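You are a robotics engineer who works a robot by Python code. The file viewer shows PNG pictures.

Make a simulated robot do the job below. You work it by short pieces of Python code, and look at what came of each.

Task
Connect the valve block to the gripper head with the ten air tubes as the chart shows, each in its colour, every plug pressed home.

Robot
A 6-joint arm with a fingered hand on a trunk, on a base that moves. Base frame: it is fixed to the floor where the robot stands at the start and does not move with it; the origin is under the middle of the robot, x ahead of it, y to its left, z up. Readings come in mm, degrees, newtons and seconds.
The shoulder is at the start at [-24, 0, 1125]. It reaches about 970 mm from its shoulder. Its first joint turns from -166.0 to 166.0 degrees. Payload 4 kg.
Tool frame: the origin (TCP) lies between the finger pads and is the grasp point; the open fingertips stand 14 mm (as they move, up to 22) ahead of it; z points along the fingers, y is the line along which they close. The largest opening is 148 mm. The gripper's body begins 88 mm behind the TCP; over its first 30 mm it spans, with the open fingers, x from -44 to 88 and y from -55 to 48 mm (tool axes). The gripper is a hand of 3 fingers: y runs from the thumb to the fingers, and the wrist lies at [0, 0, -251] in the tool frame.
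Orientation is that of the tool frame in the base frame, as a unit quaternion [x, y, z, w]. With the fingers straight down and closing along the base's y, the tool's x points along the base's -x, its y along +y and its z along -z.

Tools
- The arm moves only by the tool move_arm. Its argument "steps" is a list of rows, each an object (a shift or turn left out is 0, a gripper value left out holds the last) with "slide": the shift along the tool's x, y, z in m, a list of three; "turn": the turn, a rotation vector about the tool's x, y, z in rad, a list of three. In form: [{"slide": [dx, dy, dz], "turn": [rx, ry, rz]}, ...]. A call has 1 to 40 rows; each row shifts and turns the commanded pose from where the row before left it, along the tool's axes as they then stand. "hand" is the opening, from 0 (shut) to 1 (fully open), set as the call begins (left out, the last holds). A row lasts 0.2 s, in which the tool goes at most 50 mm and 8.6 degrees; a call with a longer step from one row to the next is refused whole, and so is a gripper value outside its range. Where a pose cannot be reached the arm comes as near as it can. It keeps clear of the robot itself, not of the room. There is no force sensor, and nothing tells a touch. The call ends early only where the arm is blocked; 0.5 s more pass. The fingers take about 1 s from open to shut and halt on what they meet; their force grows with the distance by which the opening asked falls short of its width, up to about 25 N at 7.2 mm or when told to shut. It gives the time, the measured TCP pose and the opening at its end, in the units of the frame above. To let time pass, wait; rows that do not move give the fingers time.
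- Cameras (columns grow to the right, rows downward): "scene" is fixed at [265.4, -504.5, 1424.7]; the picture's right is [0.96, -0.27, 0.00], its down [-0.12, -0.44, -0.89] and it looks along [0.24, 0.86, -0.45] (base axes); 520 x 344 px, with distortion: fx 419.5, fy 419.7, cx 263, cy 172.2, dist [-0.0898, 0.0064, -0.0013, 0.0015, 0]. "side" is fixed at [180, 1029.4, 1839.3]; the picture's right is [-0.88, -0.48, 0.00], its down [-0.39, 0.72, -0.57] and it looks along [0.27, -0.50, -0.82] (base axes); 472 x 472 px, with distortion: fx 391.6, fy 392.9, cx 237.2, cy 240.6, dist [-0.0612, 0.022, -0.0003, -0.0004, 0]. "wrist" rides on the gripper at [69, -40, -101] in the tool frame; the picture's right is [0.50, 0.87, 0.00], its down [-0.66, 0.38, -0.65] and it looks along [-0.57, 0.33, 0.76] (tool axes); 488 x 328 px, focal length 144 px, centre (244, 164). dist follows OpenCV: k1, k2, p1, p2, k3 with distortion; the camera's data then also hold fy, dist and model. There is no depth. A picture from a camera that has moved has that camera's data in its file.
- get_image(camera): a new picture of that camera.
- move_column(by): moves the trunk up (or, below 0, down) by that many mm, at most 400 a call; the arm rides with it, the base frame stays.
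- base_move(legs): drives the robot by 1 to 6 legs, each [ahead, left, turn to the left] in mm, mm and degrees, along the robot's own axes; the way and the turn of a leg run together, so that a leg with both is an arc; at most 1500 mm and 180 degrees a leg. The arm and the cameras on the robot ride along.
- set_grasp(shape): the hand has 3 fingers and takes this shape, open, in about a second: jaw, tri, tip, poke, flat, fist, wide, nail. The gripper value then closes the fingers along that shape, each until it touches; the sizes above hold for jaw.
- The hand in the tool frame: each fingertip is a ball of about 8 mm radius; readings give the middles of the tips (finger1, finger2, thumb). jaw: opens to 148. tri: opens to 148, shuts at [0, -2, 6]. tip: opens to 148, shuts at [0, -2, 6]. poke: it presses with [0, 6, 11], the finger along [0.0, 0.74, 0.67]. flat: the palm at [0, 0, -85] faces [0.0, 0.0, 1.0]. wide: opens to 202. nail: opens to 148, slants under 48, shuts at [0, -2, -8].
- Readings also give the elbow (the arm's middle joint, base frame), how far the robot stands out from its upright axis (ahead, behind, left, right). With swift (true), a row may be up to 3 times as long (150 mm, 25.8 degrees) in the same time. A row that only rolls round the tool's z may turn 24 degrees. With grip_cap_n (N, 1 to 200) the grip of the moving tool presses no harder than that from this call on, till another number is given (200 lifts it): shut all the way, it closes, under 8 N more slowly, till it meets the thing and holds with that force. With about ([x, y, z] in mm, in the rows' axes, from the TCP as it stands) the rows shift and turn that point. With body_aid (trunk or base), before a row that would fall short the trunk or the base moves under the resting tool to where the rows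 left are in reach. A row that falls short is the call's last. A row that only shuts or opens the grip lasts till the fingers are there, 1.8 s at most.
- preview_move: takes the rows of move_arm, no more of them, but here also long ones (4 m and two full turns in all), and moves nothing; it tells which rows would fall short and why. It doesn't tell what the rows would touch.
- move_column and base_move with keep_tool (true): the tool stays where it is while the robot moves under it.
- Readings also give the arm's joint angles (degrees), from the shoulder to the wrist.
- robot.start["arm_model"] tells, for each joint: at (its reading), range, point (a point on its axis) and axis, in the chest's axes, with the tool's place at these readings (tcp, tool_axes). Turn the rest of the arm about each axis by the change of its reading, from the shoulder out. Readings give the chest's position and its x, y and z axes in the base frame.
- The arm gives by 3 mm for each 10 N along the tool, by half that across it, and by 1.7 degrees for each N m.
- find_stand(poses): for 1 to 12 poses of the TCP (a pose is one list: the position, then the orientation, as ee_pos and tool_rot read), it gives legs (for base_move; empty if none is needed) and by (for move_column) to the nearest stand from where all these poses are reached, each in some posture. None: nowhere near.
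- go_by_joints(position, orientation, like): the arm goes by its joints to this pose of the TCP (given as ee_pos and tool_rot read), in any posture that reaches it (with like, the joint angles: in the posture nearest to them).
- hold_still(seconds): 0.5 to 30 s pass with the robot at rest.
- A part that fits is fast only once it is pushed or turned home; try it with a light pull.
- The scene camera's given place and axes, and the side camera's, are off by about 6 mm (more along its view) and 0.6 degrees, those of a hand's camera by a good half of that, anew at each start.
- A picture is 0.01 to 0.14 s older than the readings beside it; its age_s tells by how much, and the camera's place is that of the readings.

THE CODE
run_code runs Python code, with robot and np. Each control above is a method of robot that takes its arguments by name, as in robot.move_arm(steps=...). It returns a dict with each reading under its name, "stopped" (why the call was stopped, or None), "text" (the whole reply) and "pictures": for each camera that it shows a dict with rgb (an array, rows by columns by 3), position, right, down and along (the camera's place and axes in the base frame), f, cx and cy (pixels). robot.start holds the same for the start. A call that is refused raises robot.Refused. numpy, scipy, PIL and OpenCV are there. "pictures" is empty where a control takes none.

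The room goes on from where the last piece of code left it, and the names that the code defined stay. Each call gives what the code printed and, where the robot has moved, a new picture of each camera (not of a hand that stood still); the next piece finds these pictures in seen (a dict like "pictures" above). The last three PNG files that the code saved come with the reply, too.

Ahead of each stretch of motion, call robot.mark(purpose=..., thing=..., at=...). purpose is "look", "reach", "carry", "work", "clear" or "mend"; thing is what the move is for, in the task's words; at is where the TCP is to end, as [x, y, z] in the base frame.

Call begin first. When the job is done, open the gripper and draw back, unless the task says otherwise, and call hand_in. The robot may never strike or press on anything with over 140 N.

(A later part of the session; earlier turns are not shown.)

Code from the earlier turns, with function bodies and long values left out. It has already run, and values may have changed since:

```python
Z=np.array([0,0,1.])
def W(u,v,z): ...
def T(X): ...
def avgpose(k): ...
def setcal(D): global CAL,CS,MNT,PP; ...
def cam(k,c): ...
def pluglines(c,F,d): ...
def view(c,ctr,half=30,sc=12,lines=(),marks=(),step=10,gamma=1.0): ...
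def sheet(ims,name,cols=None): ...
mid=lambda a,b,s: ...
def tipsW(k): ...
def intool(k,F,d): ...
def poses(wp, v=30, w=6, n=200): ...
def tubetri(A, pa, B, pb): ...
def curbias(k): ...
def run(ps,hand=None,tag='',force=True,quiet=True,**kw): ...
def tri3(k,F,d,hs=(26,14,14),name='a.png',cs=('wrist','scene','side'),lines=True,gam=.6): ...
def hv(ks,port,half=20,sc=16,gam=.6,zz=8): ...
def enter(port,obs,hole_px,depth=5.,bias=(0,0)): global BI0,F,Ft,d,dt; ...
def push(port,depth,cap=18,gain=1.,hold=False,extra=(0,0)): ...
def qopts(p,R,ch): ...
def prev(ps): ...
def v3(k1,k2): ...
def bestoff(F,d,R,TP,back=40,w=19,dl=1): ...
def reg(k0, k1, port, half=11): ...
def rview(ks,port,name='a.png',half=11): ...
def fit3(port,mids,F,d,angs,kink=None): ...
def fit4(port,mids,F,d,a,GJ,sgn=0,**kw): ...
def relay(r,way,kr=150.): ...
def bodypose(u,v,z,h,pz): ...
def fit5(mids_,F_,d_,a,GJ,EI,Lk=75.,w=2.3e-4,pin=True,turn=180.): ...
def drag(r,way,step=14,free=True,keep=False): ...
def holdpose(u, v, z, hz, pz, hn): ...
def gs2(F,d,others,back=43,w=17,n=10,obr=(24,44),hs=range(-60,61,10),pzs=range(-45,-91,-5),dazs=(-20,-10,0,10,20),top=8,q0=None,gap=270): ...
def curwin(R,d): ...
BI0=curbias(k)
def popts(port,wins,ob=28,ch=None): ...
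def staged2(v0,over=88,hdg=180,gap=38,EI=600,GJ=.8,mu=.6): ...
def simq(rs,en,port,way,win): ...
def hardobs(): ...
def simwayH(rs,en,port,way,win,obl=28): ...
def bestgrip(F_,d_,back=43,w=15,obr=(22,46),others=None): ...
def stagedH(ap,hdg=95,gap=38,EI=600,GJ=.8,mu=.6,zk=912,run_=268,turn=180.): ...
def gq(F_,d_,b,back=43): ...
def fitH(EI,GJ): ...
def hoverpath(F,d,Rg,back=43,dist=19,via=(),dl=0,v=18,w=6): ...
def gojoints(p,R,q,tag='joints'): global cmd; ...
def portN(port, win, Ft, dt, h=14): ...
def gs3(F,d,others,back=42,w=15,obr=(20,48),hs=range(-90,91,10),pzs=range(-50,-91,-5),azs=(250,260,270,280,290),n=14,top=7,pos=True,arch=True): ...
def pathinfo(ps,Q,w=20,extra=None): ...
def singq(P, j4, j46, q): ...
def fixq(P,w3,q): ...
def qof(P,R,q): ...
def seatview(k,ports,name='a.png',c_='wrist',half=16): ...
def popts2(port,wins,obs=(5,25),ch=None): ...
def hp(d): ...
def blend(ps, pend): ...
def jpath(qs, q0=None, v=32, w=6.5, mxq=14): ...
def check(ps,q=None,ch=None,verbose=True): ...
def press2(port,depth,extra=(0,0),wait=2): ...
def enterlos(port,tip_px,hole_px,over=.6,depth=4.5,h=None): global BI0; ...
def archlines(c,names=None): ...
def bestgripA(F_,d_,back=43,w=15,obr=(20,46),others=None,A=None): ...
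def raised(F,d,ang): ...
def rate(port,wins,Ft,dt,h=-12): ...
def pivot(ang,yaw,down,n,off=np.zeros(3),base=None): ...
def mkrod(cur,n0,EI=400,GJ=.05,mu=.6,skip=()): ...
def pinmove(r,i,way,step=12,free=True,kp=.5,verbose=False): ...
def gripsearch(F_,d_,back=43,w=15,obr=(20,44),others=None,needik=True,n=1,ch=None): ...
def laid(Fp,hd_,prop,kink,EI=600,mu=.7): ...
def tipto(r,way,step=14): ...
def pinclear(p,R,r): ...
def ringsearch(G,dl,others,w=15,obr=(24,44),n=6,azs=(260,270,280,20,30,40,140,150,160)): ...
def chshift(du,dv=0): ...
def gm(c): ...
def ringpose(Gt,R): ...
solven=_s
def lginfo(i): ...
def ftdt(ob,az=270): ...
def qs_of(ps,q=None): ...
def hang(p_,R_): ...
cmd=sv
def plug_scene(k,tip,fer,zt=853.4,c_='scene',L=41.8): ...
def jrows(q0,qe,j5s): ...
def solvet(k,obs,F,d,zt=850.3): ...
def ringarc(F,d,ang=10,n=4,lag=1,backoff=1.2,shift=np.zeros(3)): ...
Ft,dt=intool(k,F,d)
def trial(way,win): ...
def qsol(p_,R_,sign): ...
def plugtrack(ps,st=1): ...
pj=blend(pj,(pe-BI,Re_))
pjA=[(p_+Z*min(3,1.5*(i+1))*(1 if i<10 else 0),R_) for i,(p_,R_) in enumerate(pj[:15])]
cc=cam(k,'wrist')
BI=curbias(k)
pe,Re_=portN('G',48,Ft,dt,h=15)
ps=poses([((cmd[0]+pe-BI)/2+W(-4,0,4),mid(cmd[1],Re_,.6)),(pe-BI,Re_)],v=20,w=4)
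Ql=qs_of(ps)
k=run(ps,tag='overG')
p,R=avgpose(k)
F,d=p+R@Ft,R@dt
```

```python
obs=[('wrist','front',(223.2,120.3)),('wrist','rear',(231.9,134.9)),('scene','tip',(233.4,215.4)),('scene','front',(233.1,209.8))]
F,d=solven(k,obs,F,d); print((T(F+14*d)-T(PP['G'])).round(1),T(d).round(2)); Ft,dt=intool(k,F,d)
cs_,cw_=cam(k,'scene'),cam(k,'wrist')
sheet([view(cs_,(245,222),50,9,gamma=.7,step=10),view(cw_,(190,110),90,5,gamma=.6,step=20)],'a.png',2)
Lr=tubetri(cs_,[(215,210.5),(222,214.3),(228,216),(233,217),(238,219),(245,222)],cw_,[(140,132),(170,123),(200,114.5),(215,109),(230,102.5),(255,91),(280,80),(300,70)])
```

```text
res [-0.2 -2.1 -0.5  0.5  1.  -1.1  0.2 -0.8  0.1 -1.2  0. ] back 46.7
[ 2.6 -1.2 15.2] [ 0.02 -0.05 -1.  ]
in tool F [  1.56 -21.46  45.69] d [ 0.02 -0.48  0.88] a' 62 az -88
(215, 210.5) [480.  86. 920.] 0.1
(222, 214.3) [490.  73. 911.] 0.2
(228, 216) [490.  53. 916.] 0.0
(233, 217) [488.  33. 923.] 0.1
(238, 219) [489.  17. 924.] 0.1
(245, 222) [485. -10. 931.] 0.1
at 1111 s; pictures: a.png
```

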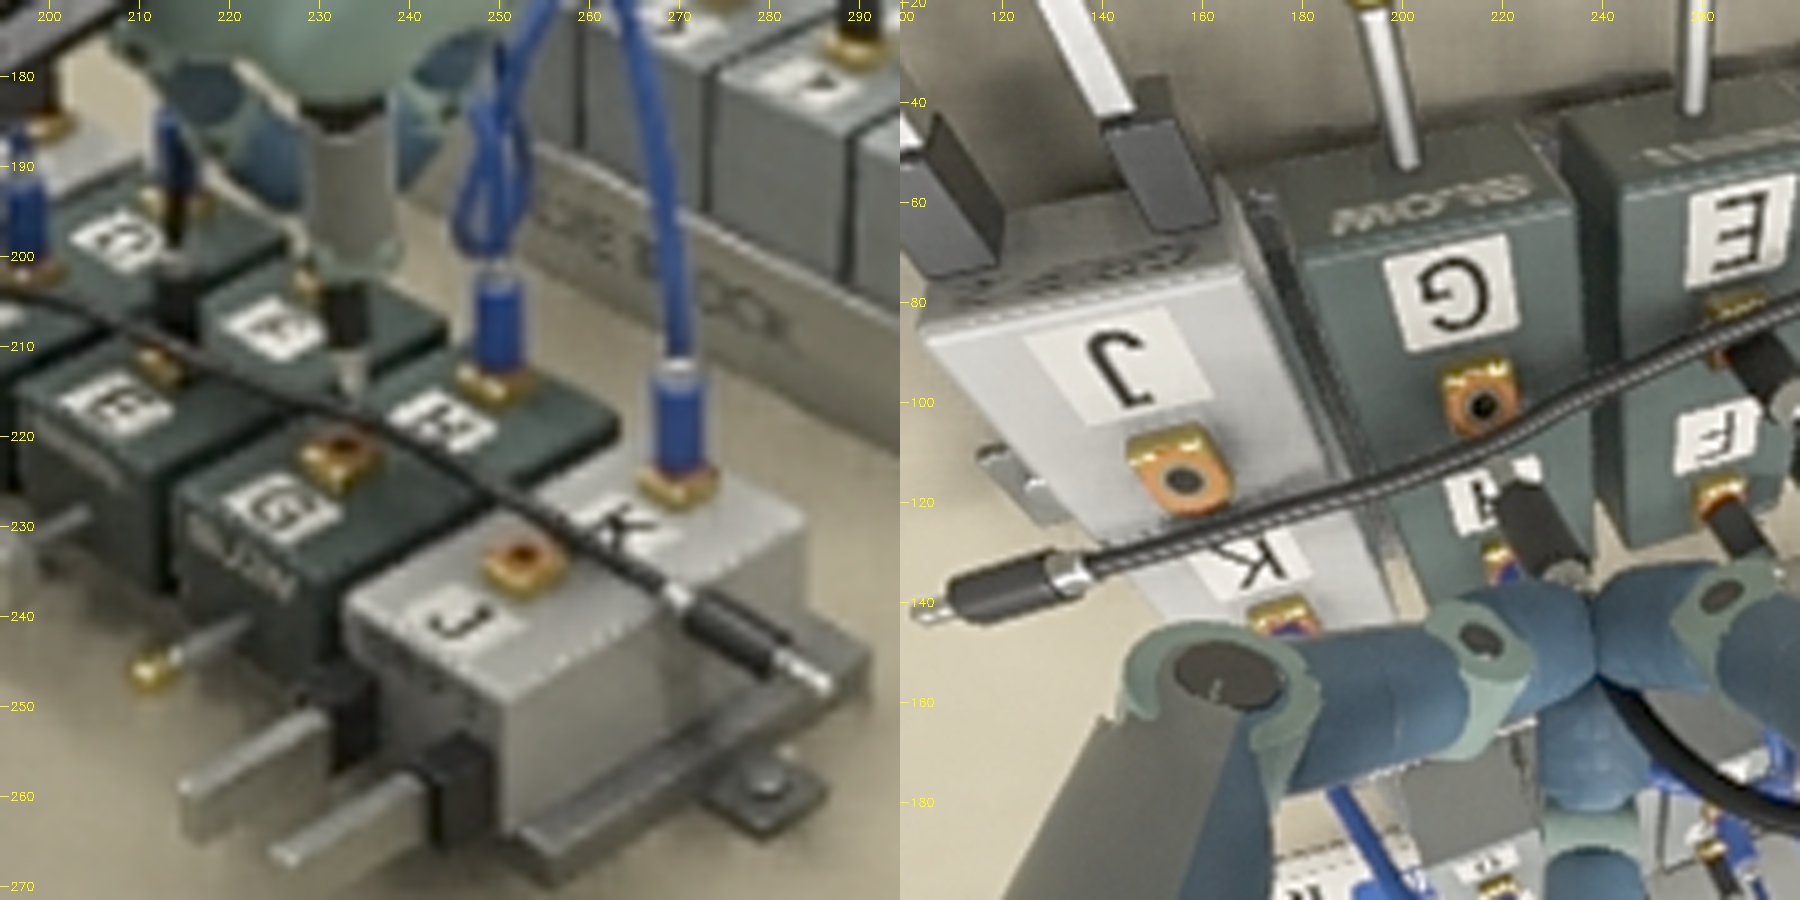

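```python
cd=cam(k,'side')
# the same wrist rays at several heights, drawn in the side picture
wp_=[(140,132),(170,123),(200,114.5),(215,109),(230,102.5),(255,91),(280,80)]
L=[cd.proj(np.array([cw_.onz(np.array(q,float),z) for q in wp_])) for z in (910,925)]
for z in (910,917,925): print(z,[T(cw_.onz(np.array(q,float),z)).round().astype(int).tolist()[:2] for q in wp_],[cs_.proj(cw_.onz(np.array(q,float),z)).round(1).tolist() for q in wp_])
sheet([view(cd,(290,200),22,20,L,gamma=.6,step=5),view(cd,(290,200),22,20,gamma=.6,step=5),view(cw_,(218,105),22,20,gamma=.6,step=5),view(cs_,(236,218),22,20,gamma=.6,step=5)],'a.png',2)
```

```text
910 [[504, -58], [502, -25], [501, 11], [499, 29], [496, 49], [489, 81], [483, 113]] [[267.4, 236.2], [255.8, 230.0], [244.3, 223.6], [237.9, 220.6], [231.0, 217.9], [219.5, 213.6], [208.7, 209.3]]
917 [[498, -55], [497, -23], [496, 11], [494, 29], [490, 47], [484, 78], [478, 108]] [[264.4, 233.9], [253.3, 228.0], [242.4, 221.9], [236.2, 219.1], [229.7, 216.4], [218.6, 212.3], [208.2, 208.2]]
925 [[492, -51], [490, -21], [490, 11], [488, 28], [484, 45], [478, 74], [473, 103]] [[260.9, 231.2], [250.5, 225.6], [240.2, 219.9], [234.3, 217.2], [228.1, 214.8], [217.6, 210.8], [207.7, 206.9]]
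at 1111 s; pictures: a.png
```

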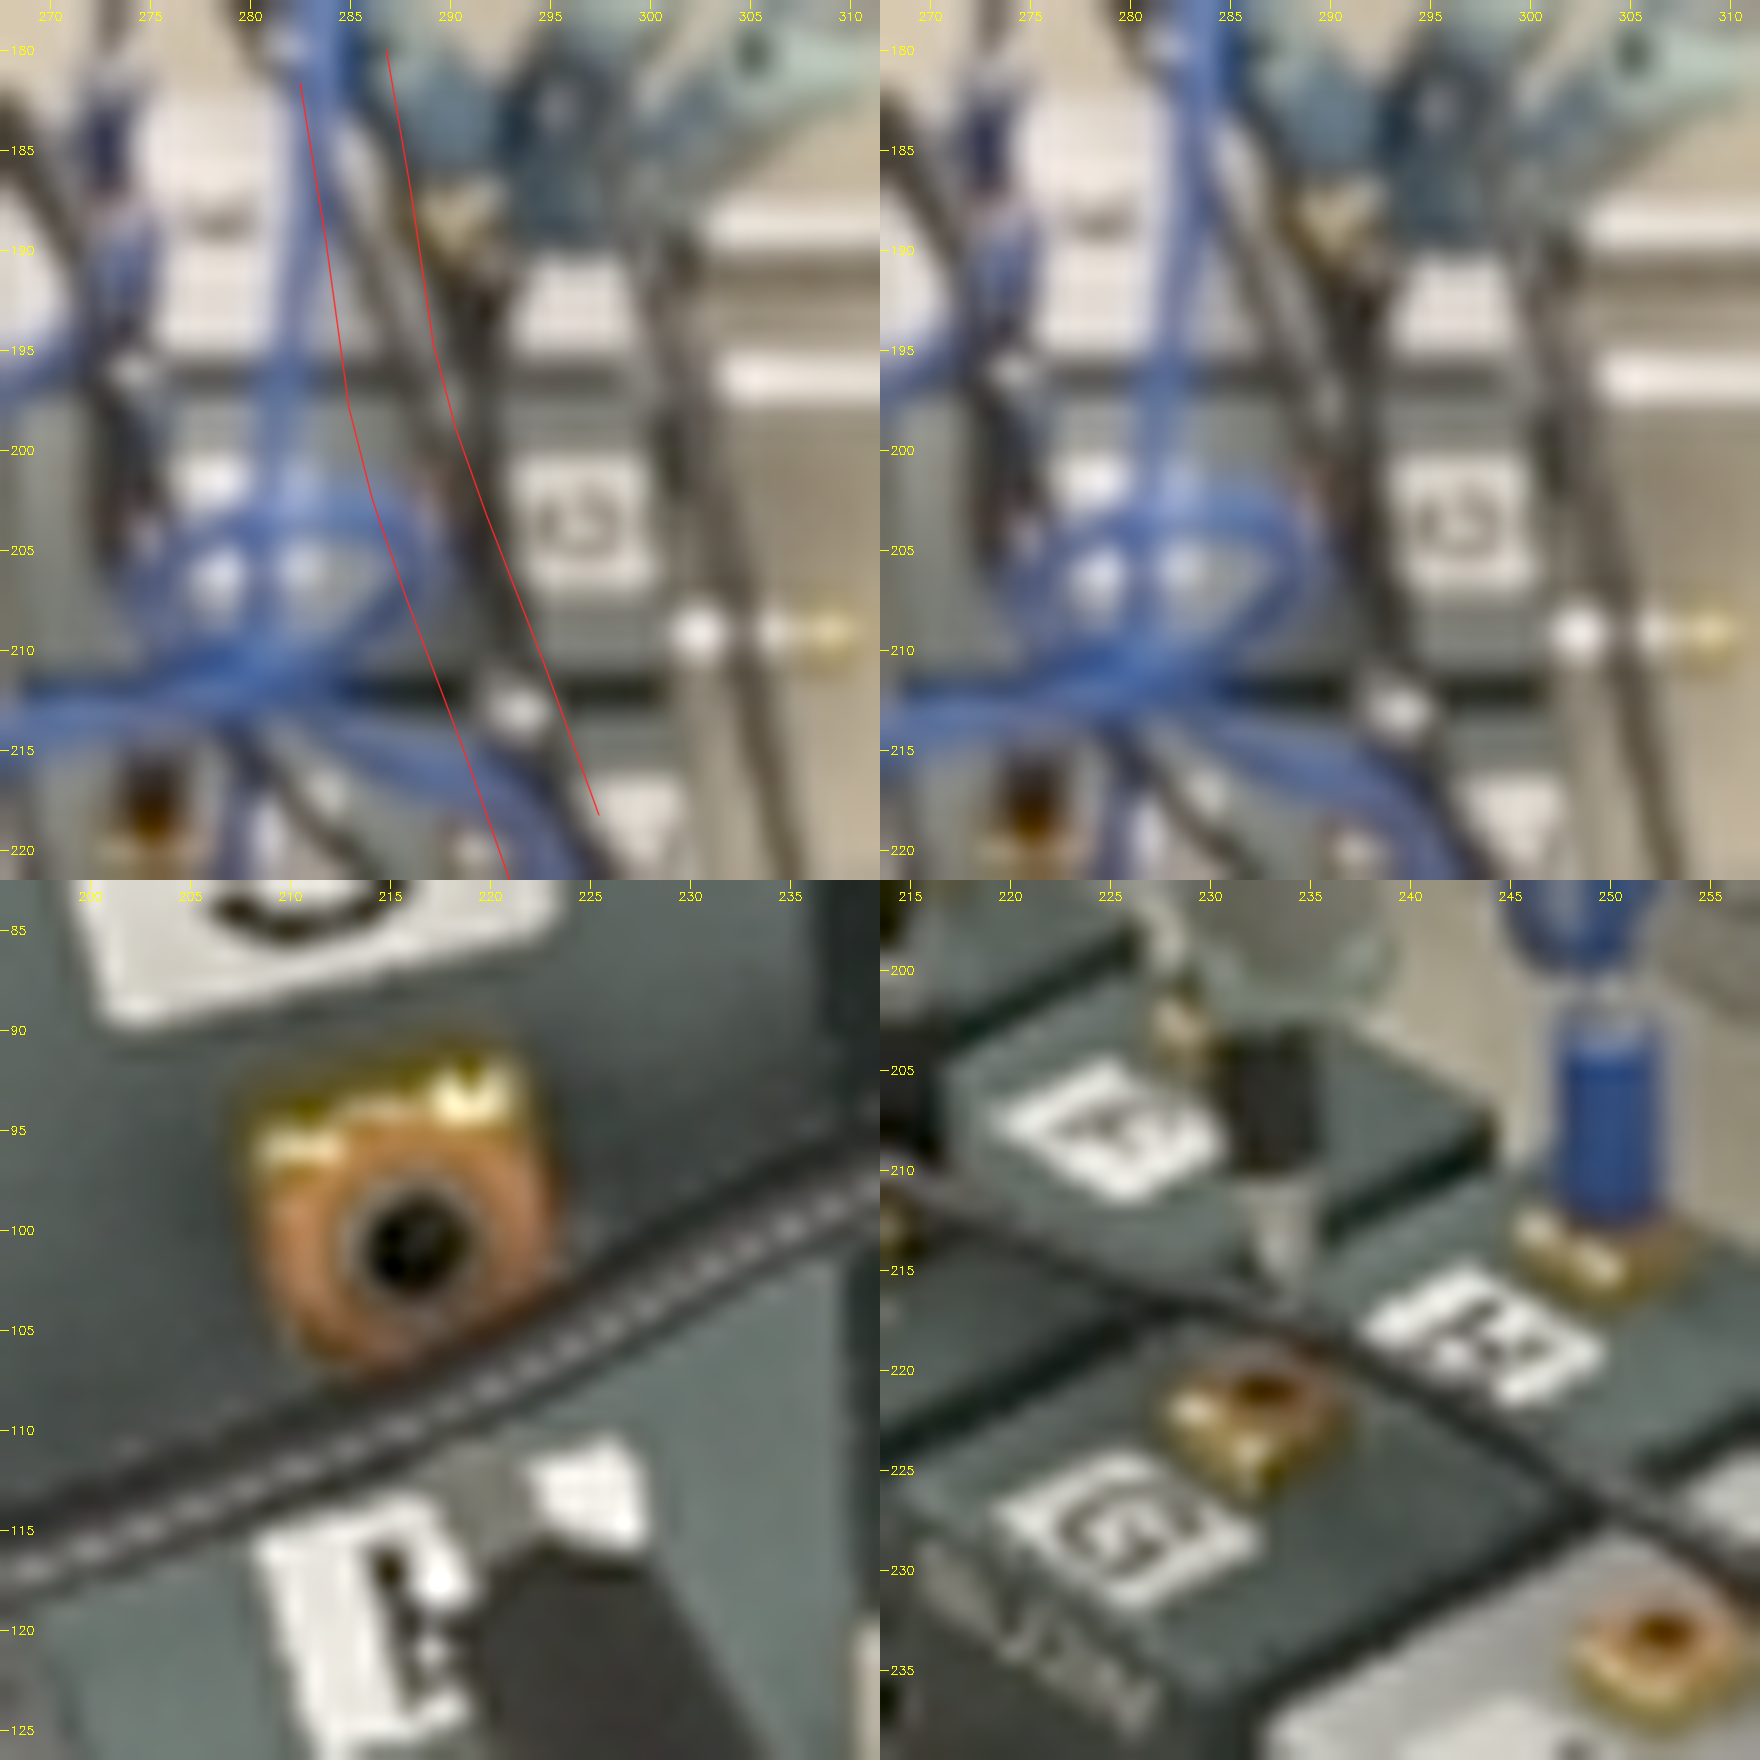

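```python
p,R=cmd; e=T(F+14*d); tg=lambda u,v,z:(p+W(u-e[0],v-e[1],z-e[2]),R)
G_=T(PP['G']); print(G_,e)
ps=[tg(G_[0]-3,G_[1]-1,927.5),tg(G_[0]-7.5,G_[1]-1,923),tg(G_[0]-7,G_[1]-.5,917.3),tg(G_[0]-2,G_[1],916.6),tg(G_[0]+5,G_[1],916.6),tg(G_[0]+12,G_[1],916.6),tg(G_[0]+14,G_[1],916.6),tg(G_[0]+7,G_[1],916.8),tg(G_[0],G_[1],917)]
robot.mark(purpose='work',thing='push the free leg off port G, then enter the plug',at=[float(x) for x in ps[-1][0]+BI])
k=run(ps,tag='sweepG'); p,R=avgpose(k); F,d=p+R@Ft,R@dt; tri3(k,F,d,hs=(30,18,14))
```

```text
[486.03  31.81 913.64] [488.6   30.65 928.8 ]
t=1113.4 stop: None TCP(uvz) [484.04  31.1  979.2 ] err(uvz) [ 8.2   0.95 -4.03] rot [-0.02 -0.16  0.  ] w 11.5 [[8.7, 2.3, 3.4], [-7.6, 3.2, 4.4], [-0.3, -9.2, 2.8]] q [  51.   20.  117.   43.   52. -138.]
wrist {'tip': (218.8, 111.2), 'front': (223.1, 119.2), 'rear': (231.7, 135.1), 'end': (234.4, 140.3)}
scene {'tip': (232.9, 220.8), 'front': (232.4, 215.4), 'rear': (231.4, 205.8), 'end': (231.2, 203.0)}
side {'tip': (290.5, 201.9), 'front': (291.1, 199.1), 'rear': (292.2, 194.1), 'end': (292.5, 192.6)}
at 1113 s; pictures: scene, wrist, side, a.png
```

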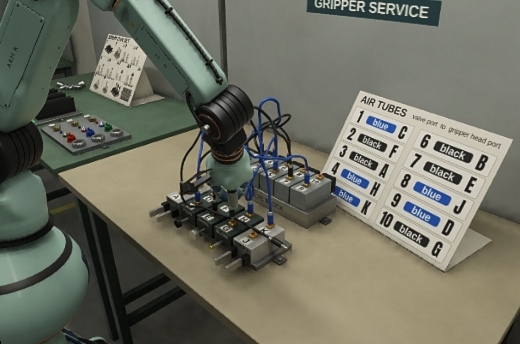

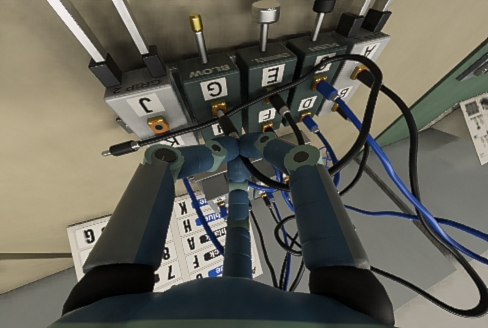

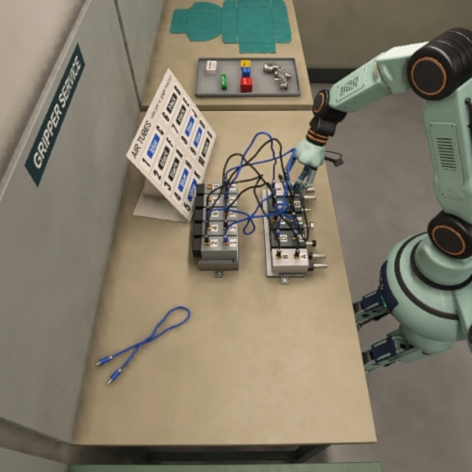

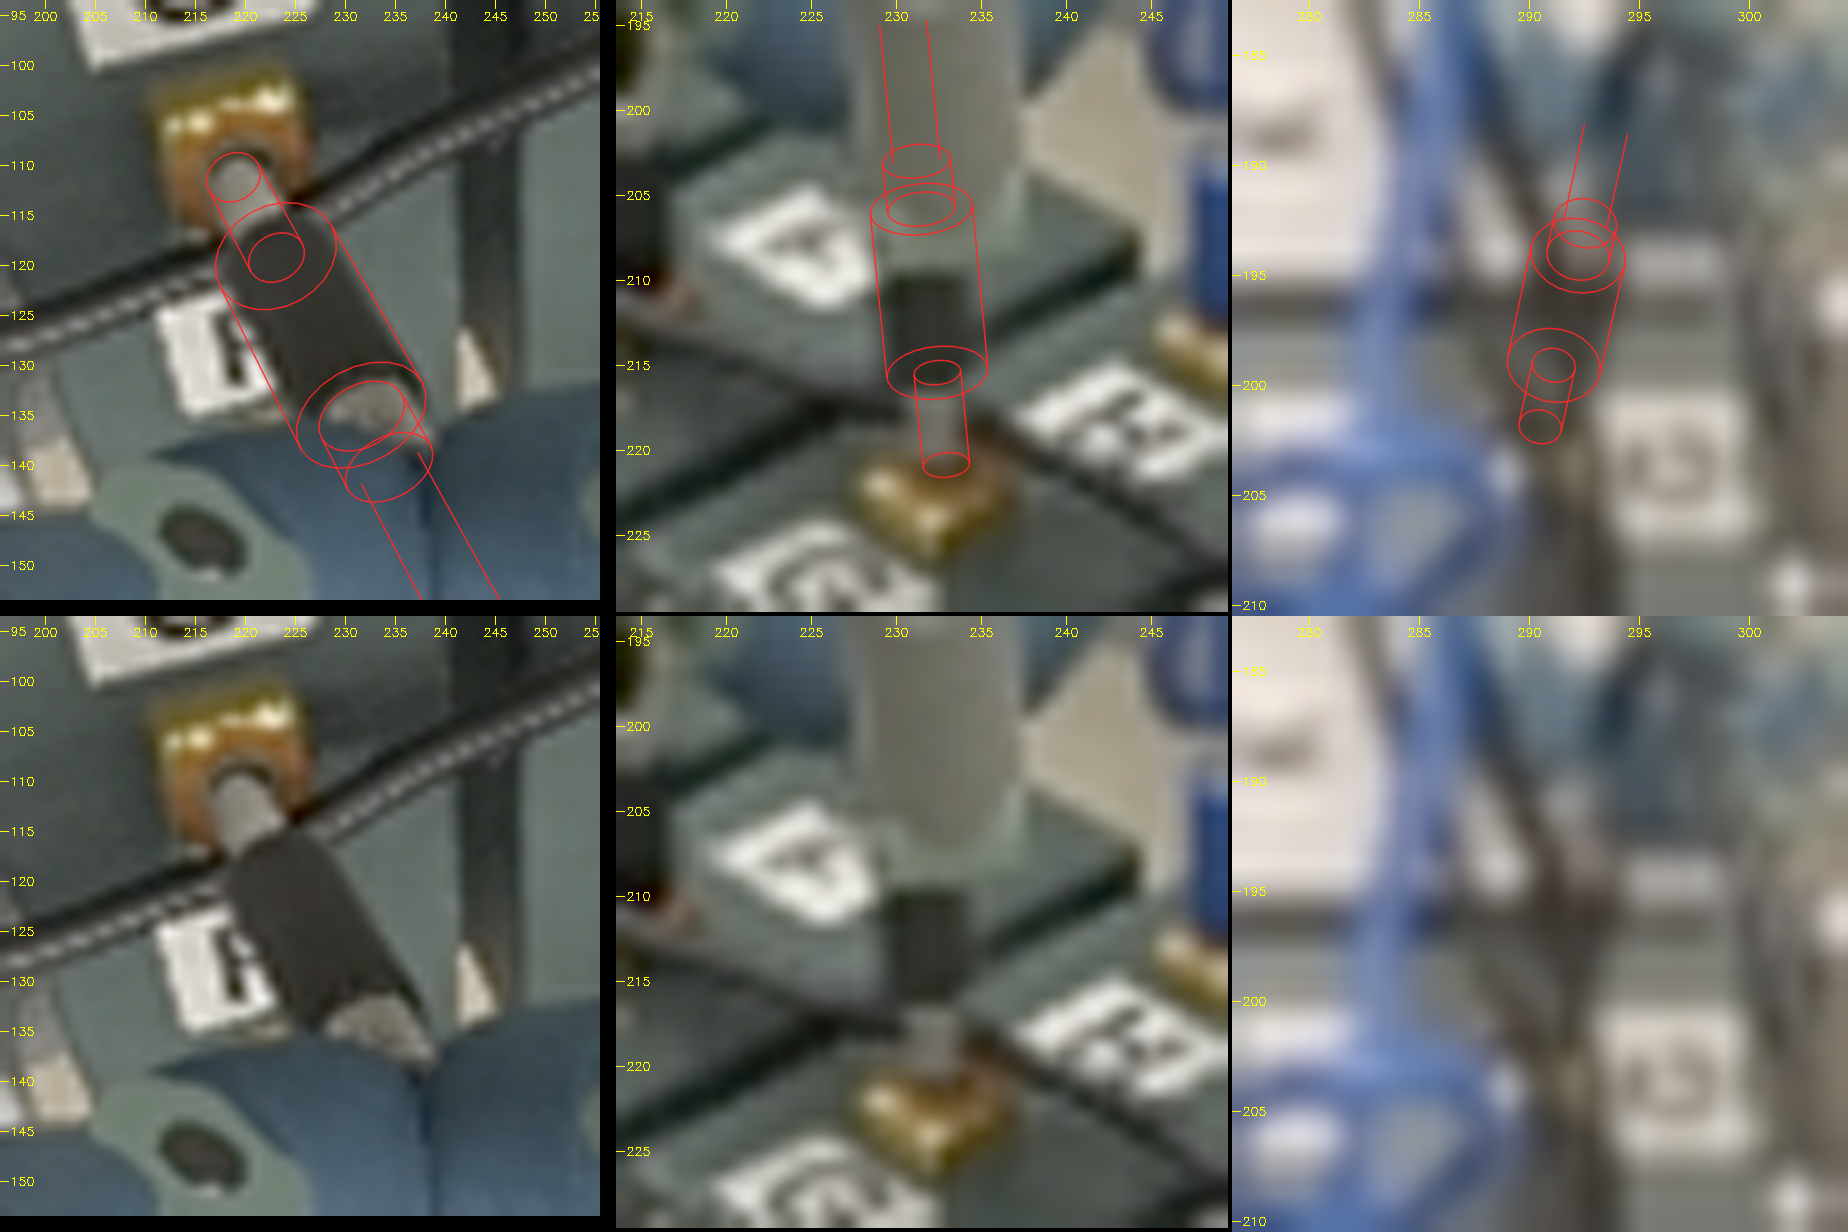

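```python
ims=[]
for i in (k-1,k):
    ims+=[view(cam(i,'scene'),(262,232),32,14,gamma=.7,step=5),view(cam(i,'wrist'),(160,130),62,7,gamma=.6,step=10)]
sheet(ims,'a.png',2)
```

```text
at 1113 s; pictures: a.png
```

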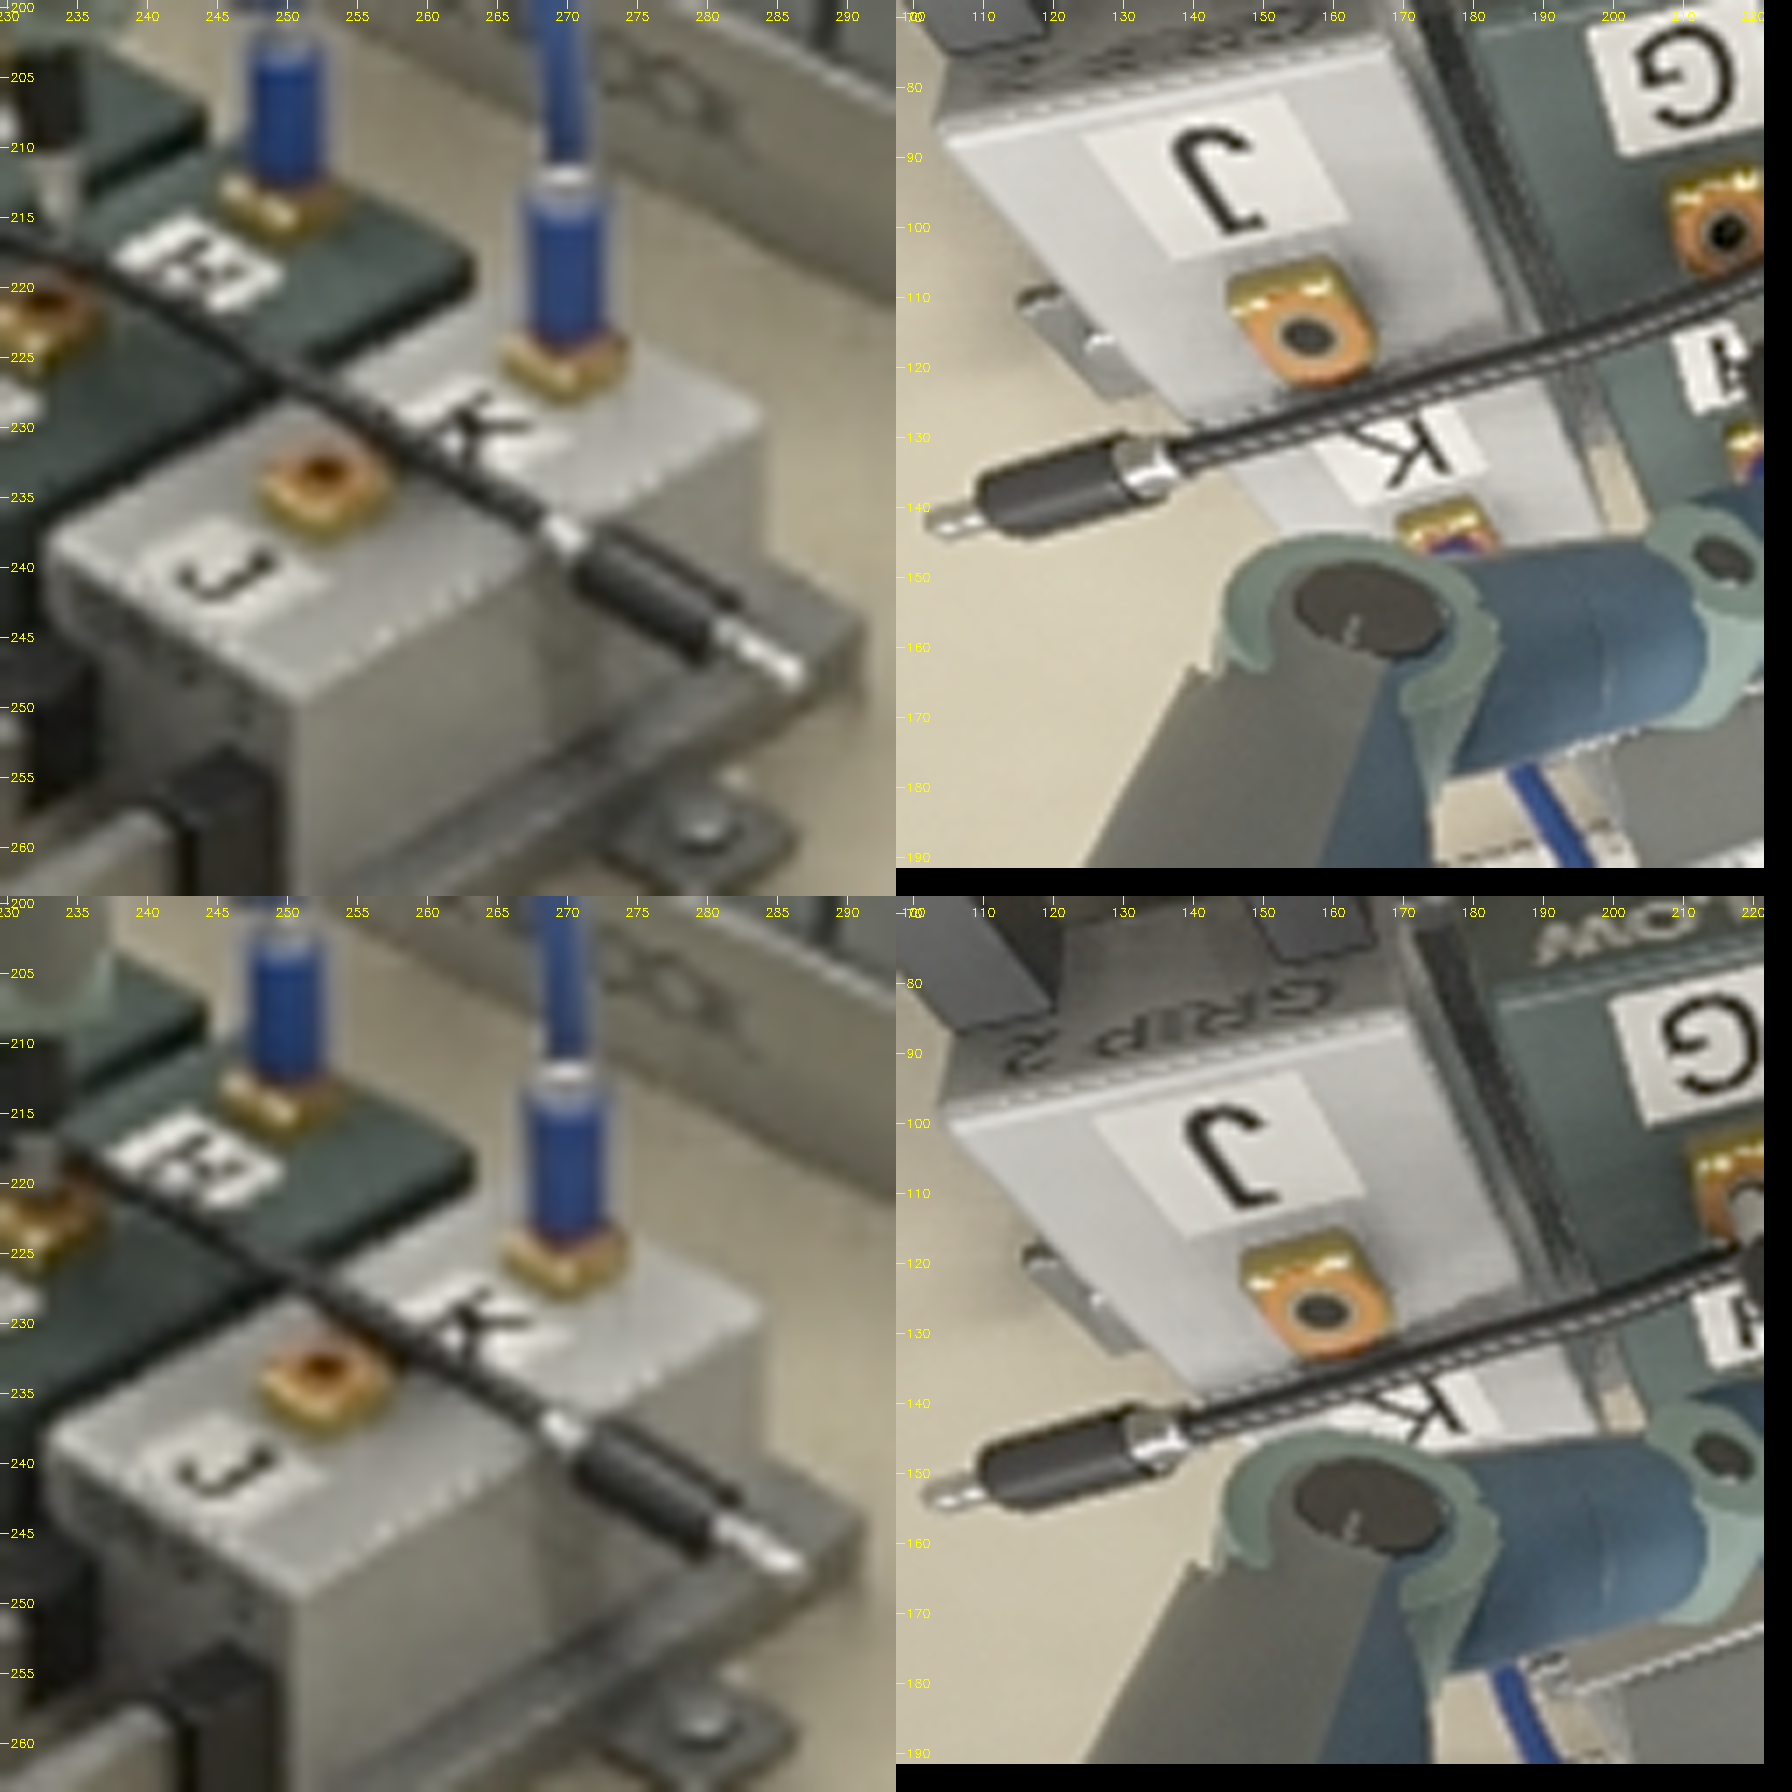

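```python
cs_,cw_,cd=cam(k,'scene'),cam(k,'wrist'),cam(k,'side')
wp_=[(170,133.6),(200,125.3),(214,120.2),(228,113.6),(240,108),(255,100.8)]
for z in (911,914,917,920): print(z,[(T(cw_.onz(np.array(q,float),z))-[486,32,0]).round(1).tolist()[:2] for q in wp_],[cs_.proj(cw_.onz(np.array(q,float),z)).round(1).tolist() for q in wp_])
print(cw_.proj(PP['G']),cs_.proj(PP['G']))
L=[cs_.proj(np.array([cw_.onz(np.array(q,float),z) for q in wp_])) for z in (911,920)]
sheet([view(cw_,(222,112),20,22,[np.array(wp_,float)],gamma=.5,step=5),view(cs_,(236,219),20,22,L,gamma=.5,step=5)],'a.png',2)
```

```text
911 [[15.1, -58.5], [15.0, -24.7], [13.3, -7.8], [9.4, 9.6], [6.1, 24.5], [1.8, 43.1]] [[256.0, 230.1], [245.3, 223.9], [239.5, 221.2], [233.0, 218.8], [227.6, 216.8], [220.9, 214.3]]
914 [[12.5, -57.6], [12.4, -24.6], [10.7, -8.1], [6.9, 9.0], [3.7, 23.5], [-0.5, 41.7]] [[254.8, 229.3], [244.4, 223.2], [238.7, 220.5], [232.3, 218.2], [227.0, 216.2], [220.4, 213.8]]
917 [[9.8, -56.7], [9.7, -24.5], [8.1, -8.4], [4.3, 8.3], [1.3, 22.5], [-2.8, 40.2]] [[253.6, 228.4], [243.4, 222.5], [237.9, 219.9], [231.6, 217.6], [226.4, 215.7], [219.9, 213.3]]
920 [[7.2, -55.9], [7.1, -24.4], [5.5, -8.7], [1.8, 7.6], [-1.2, 21.5], [-5.2, 38.8]] [[252.4, 227.6], [242.4, 221.8], [237.0, 219.3], [230.9, 217.0], [225.8, 215.1], [219.4, 212.8]]
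[219.12 110.41] [232.72 221.14]
at 1113 s; pictures: a.png
```

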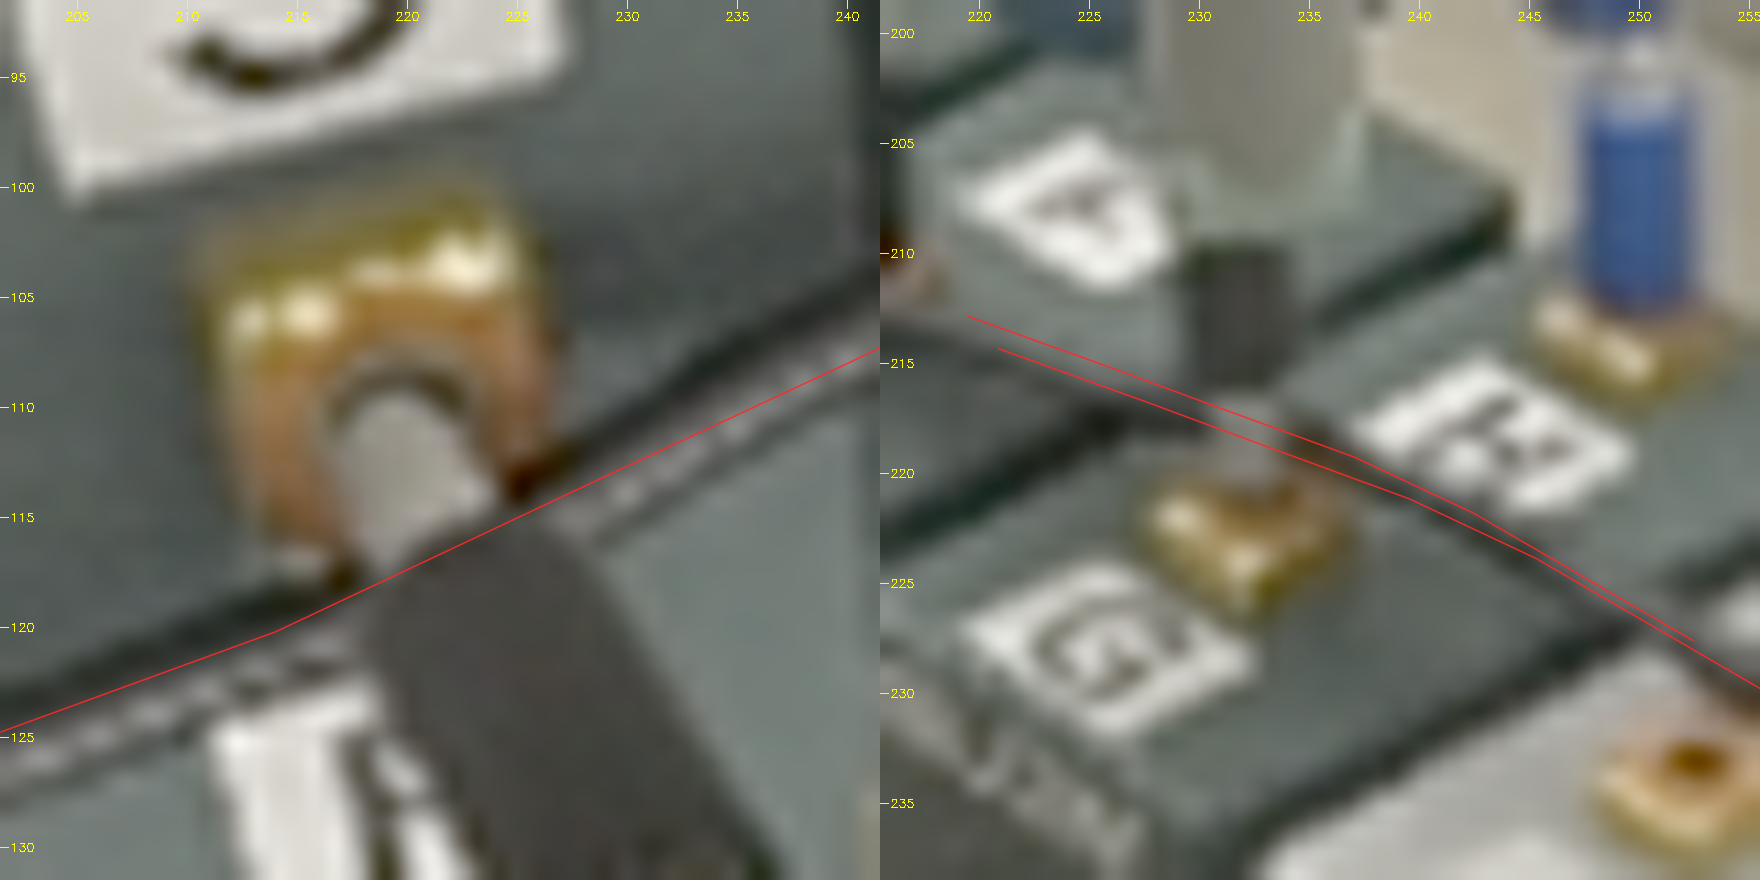

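```python
obs=[('wrist','tip',(219.6,112.0)),('wrist','rear',(231.9,134.9)),('scene','tip',(232.3,220.3)),('scene','front',(232.0,215.3))]
k=enter('G',obs,(219.4,110.8),depth=5)
```

```text
res [ 0.2 -1.  -0.3  0.2  1.   0.1  0.  -1.   0.8 -0.4  0. ] back 45.6
in tool F [  2.27 -21.01  44.64] d [ 0.01 -0.45  0.9 ] a' 64 az -89
hole [0.6 0.2 0. ] shift [0.7 0.1 0. ] h 2.2 [ 0.05 -0.02 -1.  ]
t=1114.7 stop: None TCP(uvz) [483.6   30.31 974.6 ] err(uvz) [ 7.06  0.04 -1.41] rot [-0.02 -0.16  0.  ] w 11.5 [[8.7, 2.3, 3.4], [-7.6, 3.2, 4.4], [-0.3, -9.2, 2.8]] q [  51.   21.  117.   44.   52. -139.]
give [-0.5 -0.7  2.1]
at 1115 s; pictures: scene, wrist, side, a.png
```

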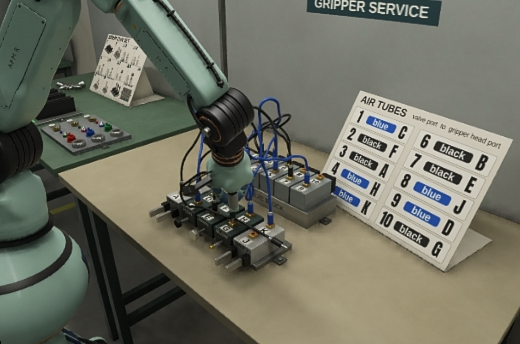

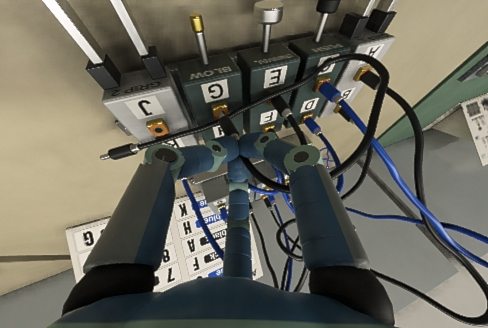

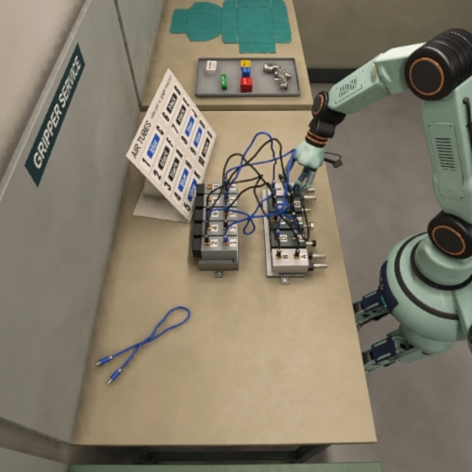

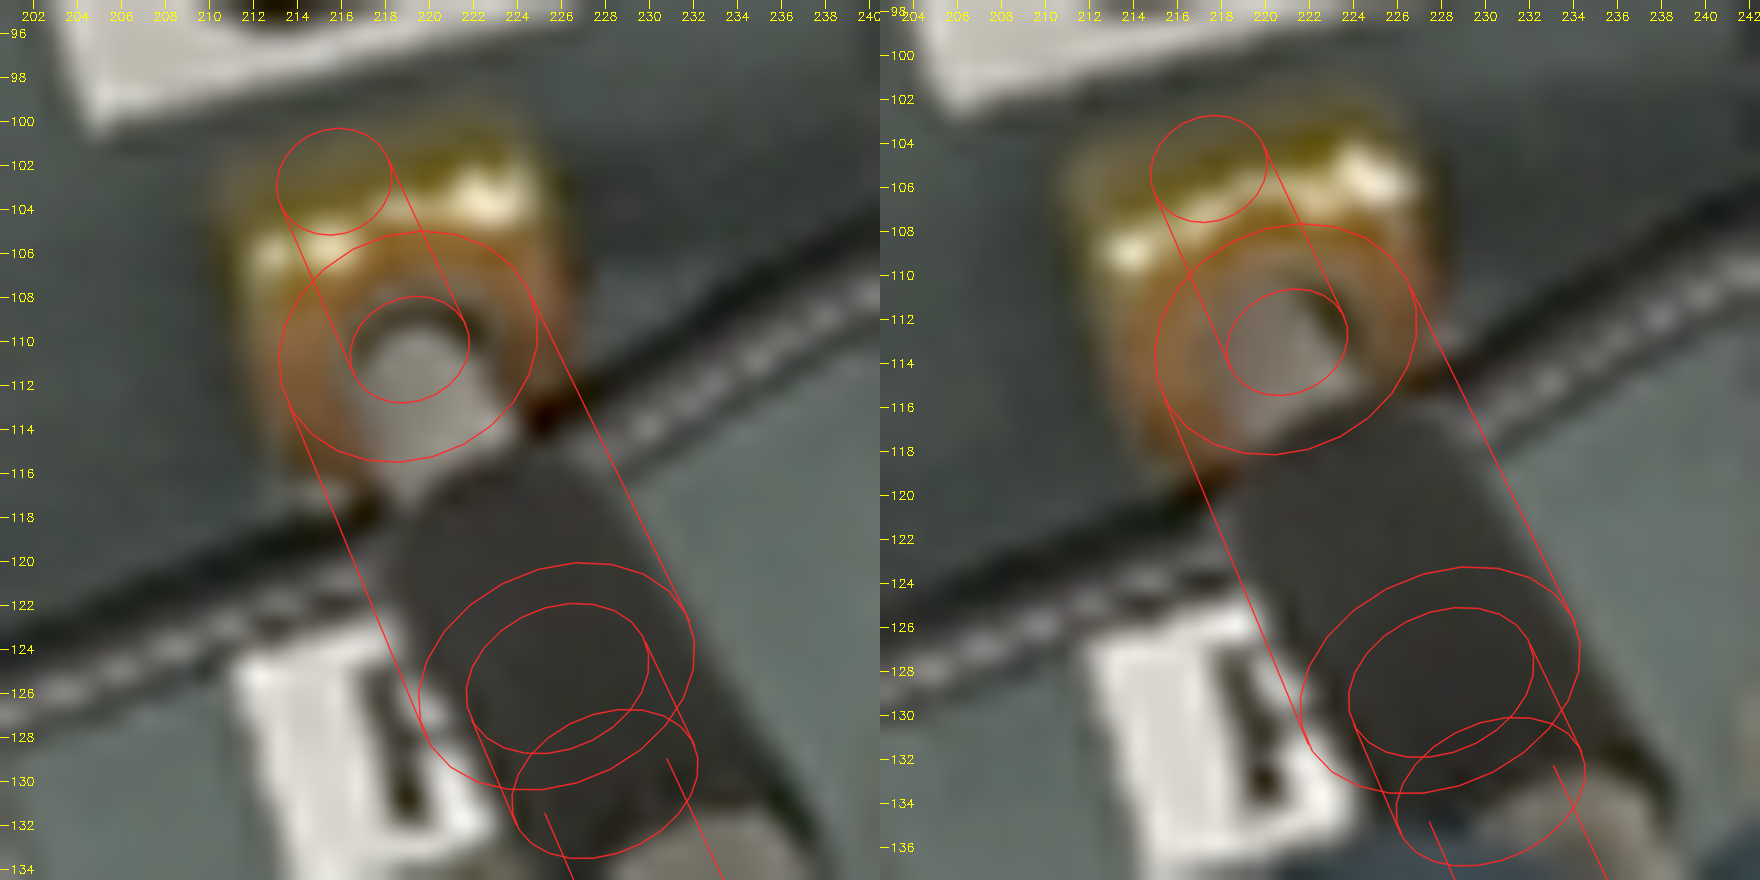

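```python
p,R=cmd; k1=k
k=run([(p+W(0,.8,2.2),R),(p+W(.2,2.2,2.6),R),(p+W(.2,2.6,1.2),R),(p+W(.2,2.4,0),R)],tag='rimG'); print('give',T(curbias(k)-BI0).round(1)); hv([k1,k],'G',sc=22)
```

```text
t=1115.7 stop: None TCP(uvz) [485.1  33.6 973.1] err(uvz) [ 8.36  0.93 -2.91] rot [-0.02 -0.16  0.  ] w 11.2 [[8.7, 2.3, 3.4], [-7.6, 3.2, 4.4], [-0.3, -9.2, 2.8]] q [  51.   20.  117.   44.   51. -139.]
give [0.2 0.2 0.9]
at 1116 s; pictures: scene, wrist, side, a.png
```

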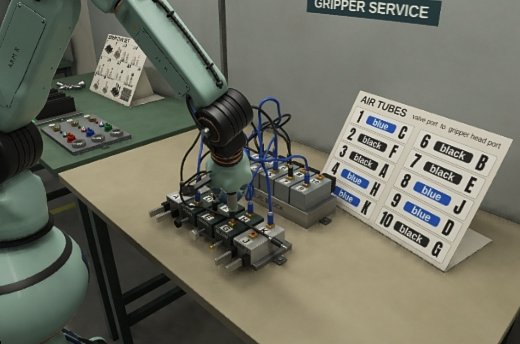

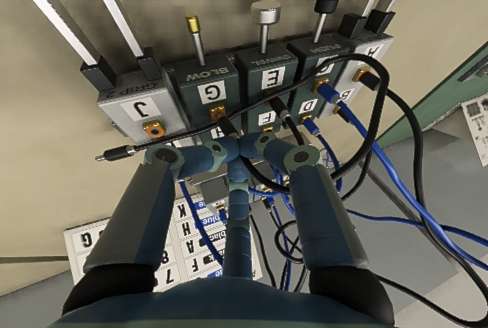

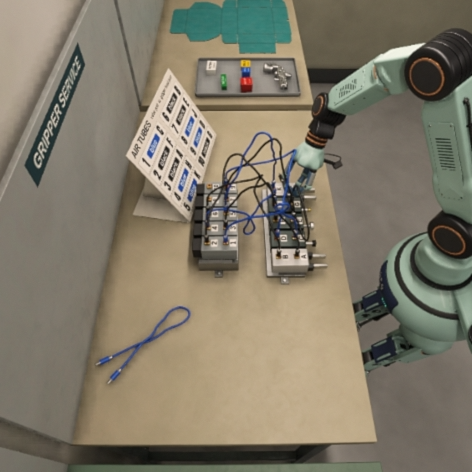

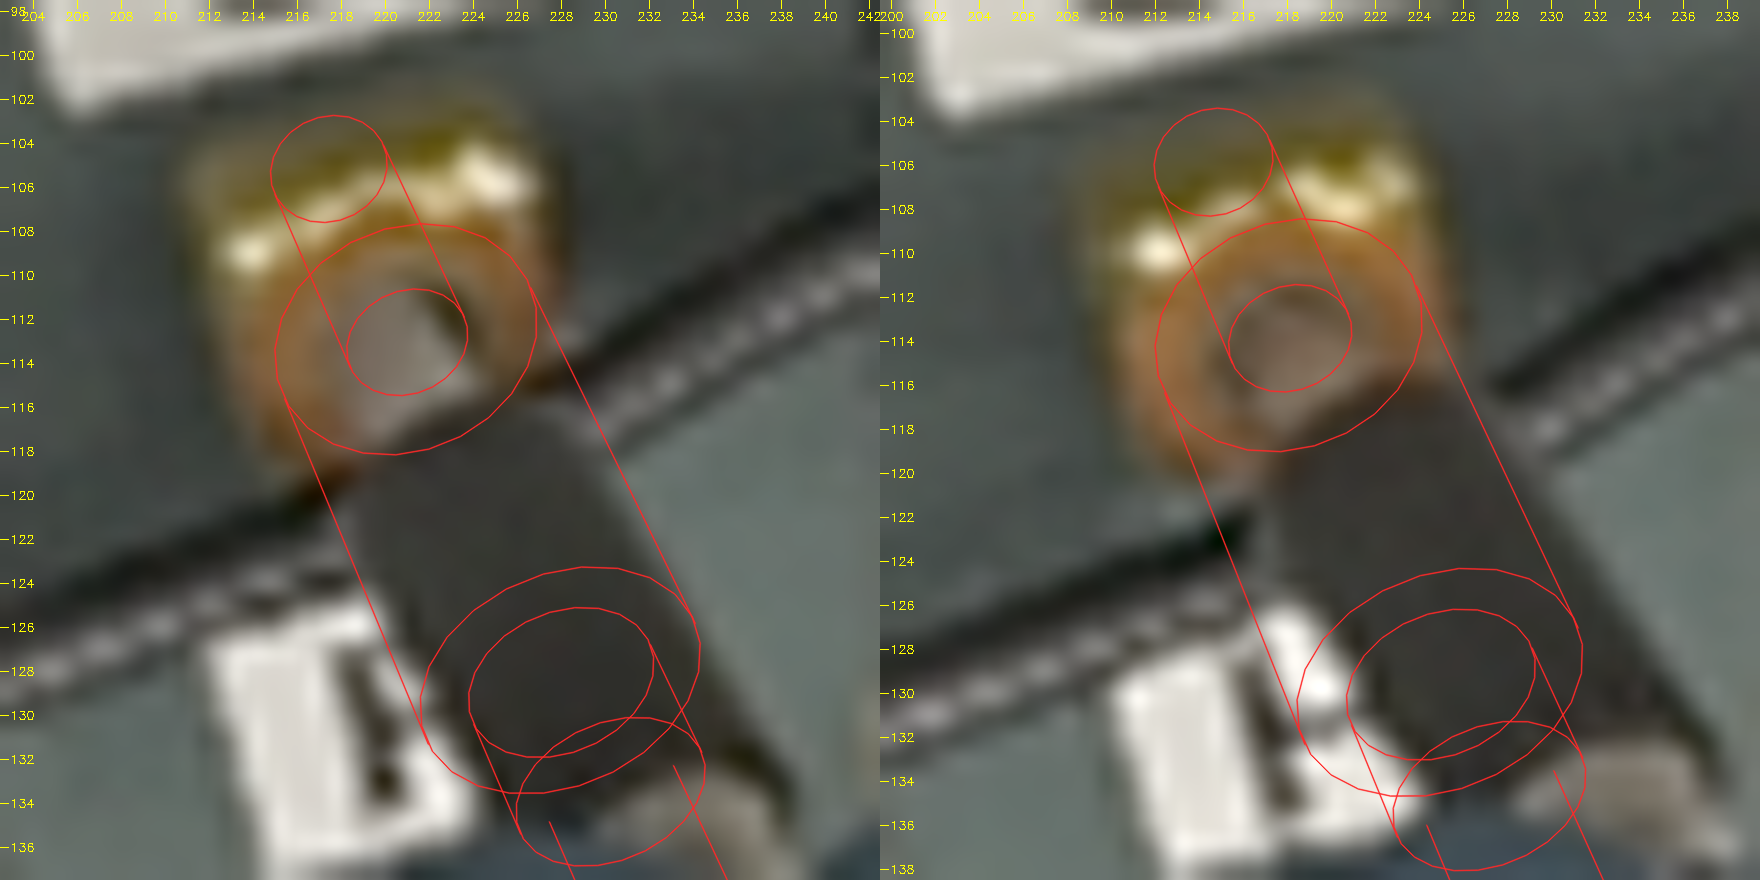

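```python
print((T(tipsW(k).mean(0))-T(PP['G'])).round(1))
k=push('G',11,gain=.7,cap=14)
```

```text
[-1.   2.6 55.5]
t=1117.2 stop: None TCP(uvz) [485.54  30.49 963.7 ] err(uvz) [ 8.08 -0.35 -1.31] rot [ 0.16 -0.08 -0.19] w 11.7 [[8.1, 2.3, 4.8], [-8.2, 3.8, 3.0], [0.3, -7.5, 2.8]] q [  51.   22.  117.   44.   51. -140.]
give [-0.1 -1.3  2.9] [[8.1, 2.3, 4.8], [-8.2, 3.8, 3.0], [0.3, -7.5, 2.8]] tips [-0.1 -0.2 46.9]
at 1117 s; pictures: scene, wrist, side, a.png
```

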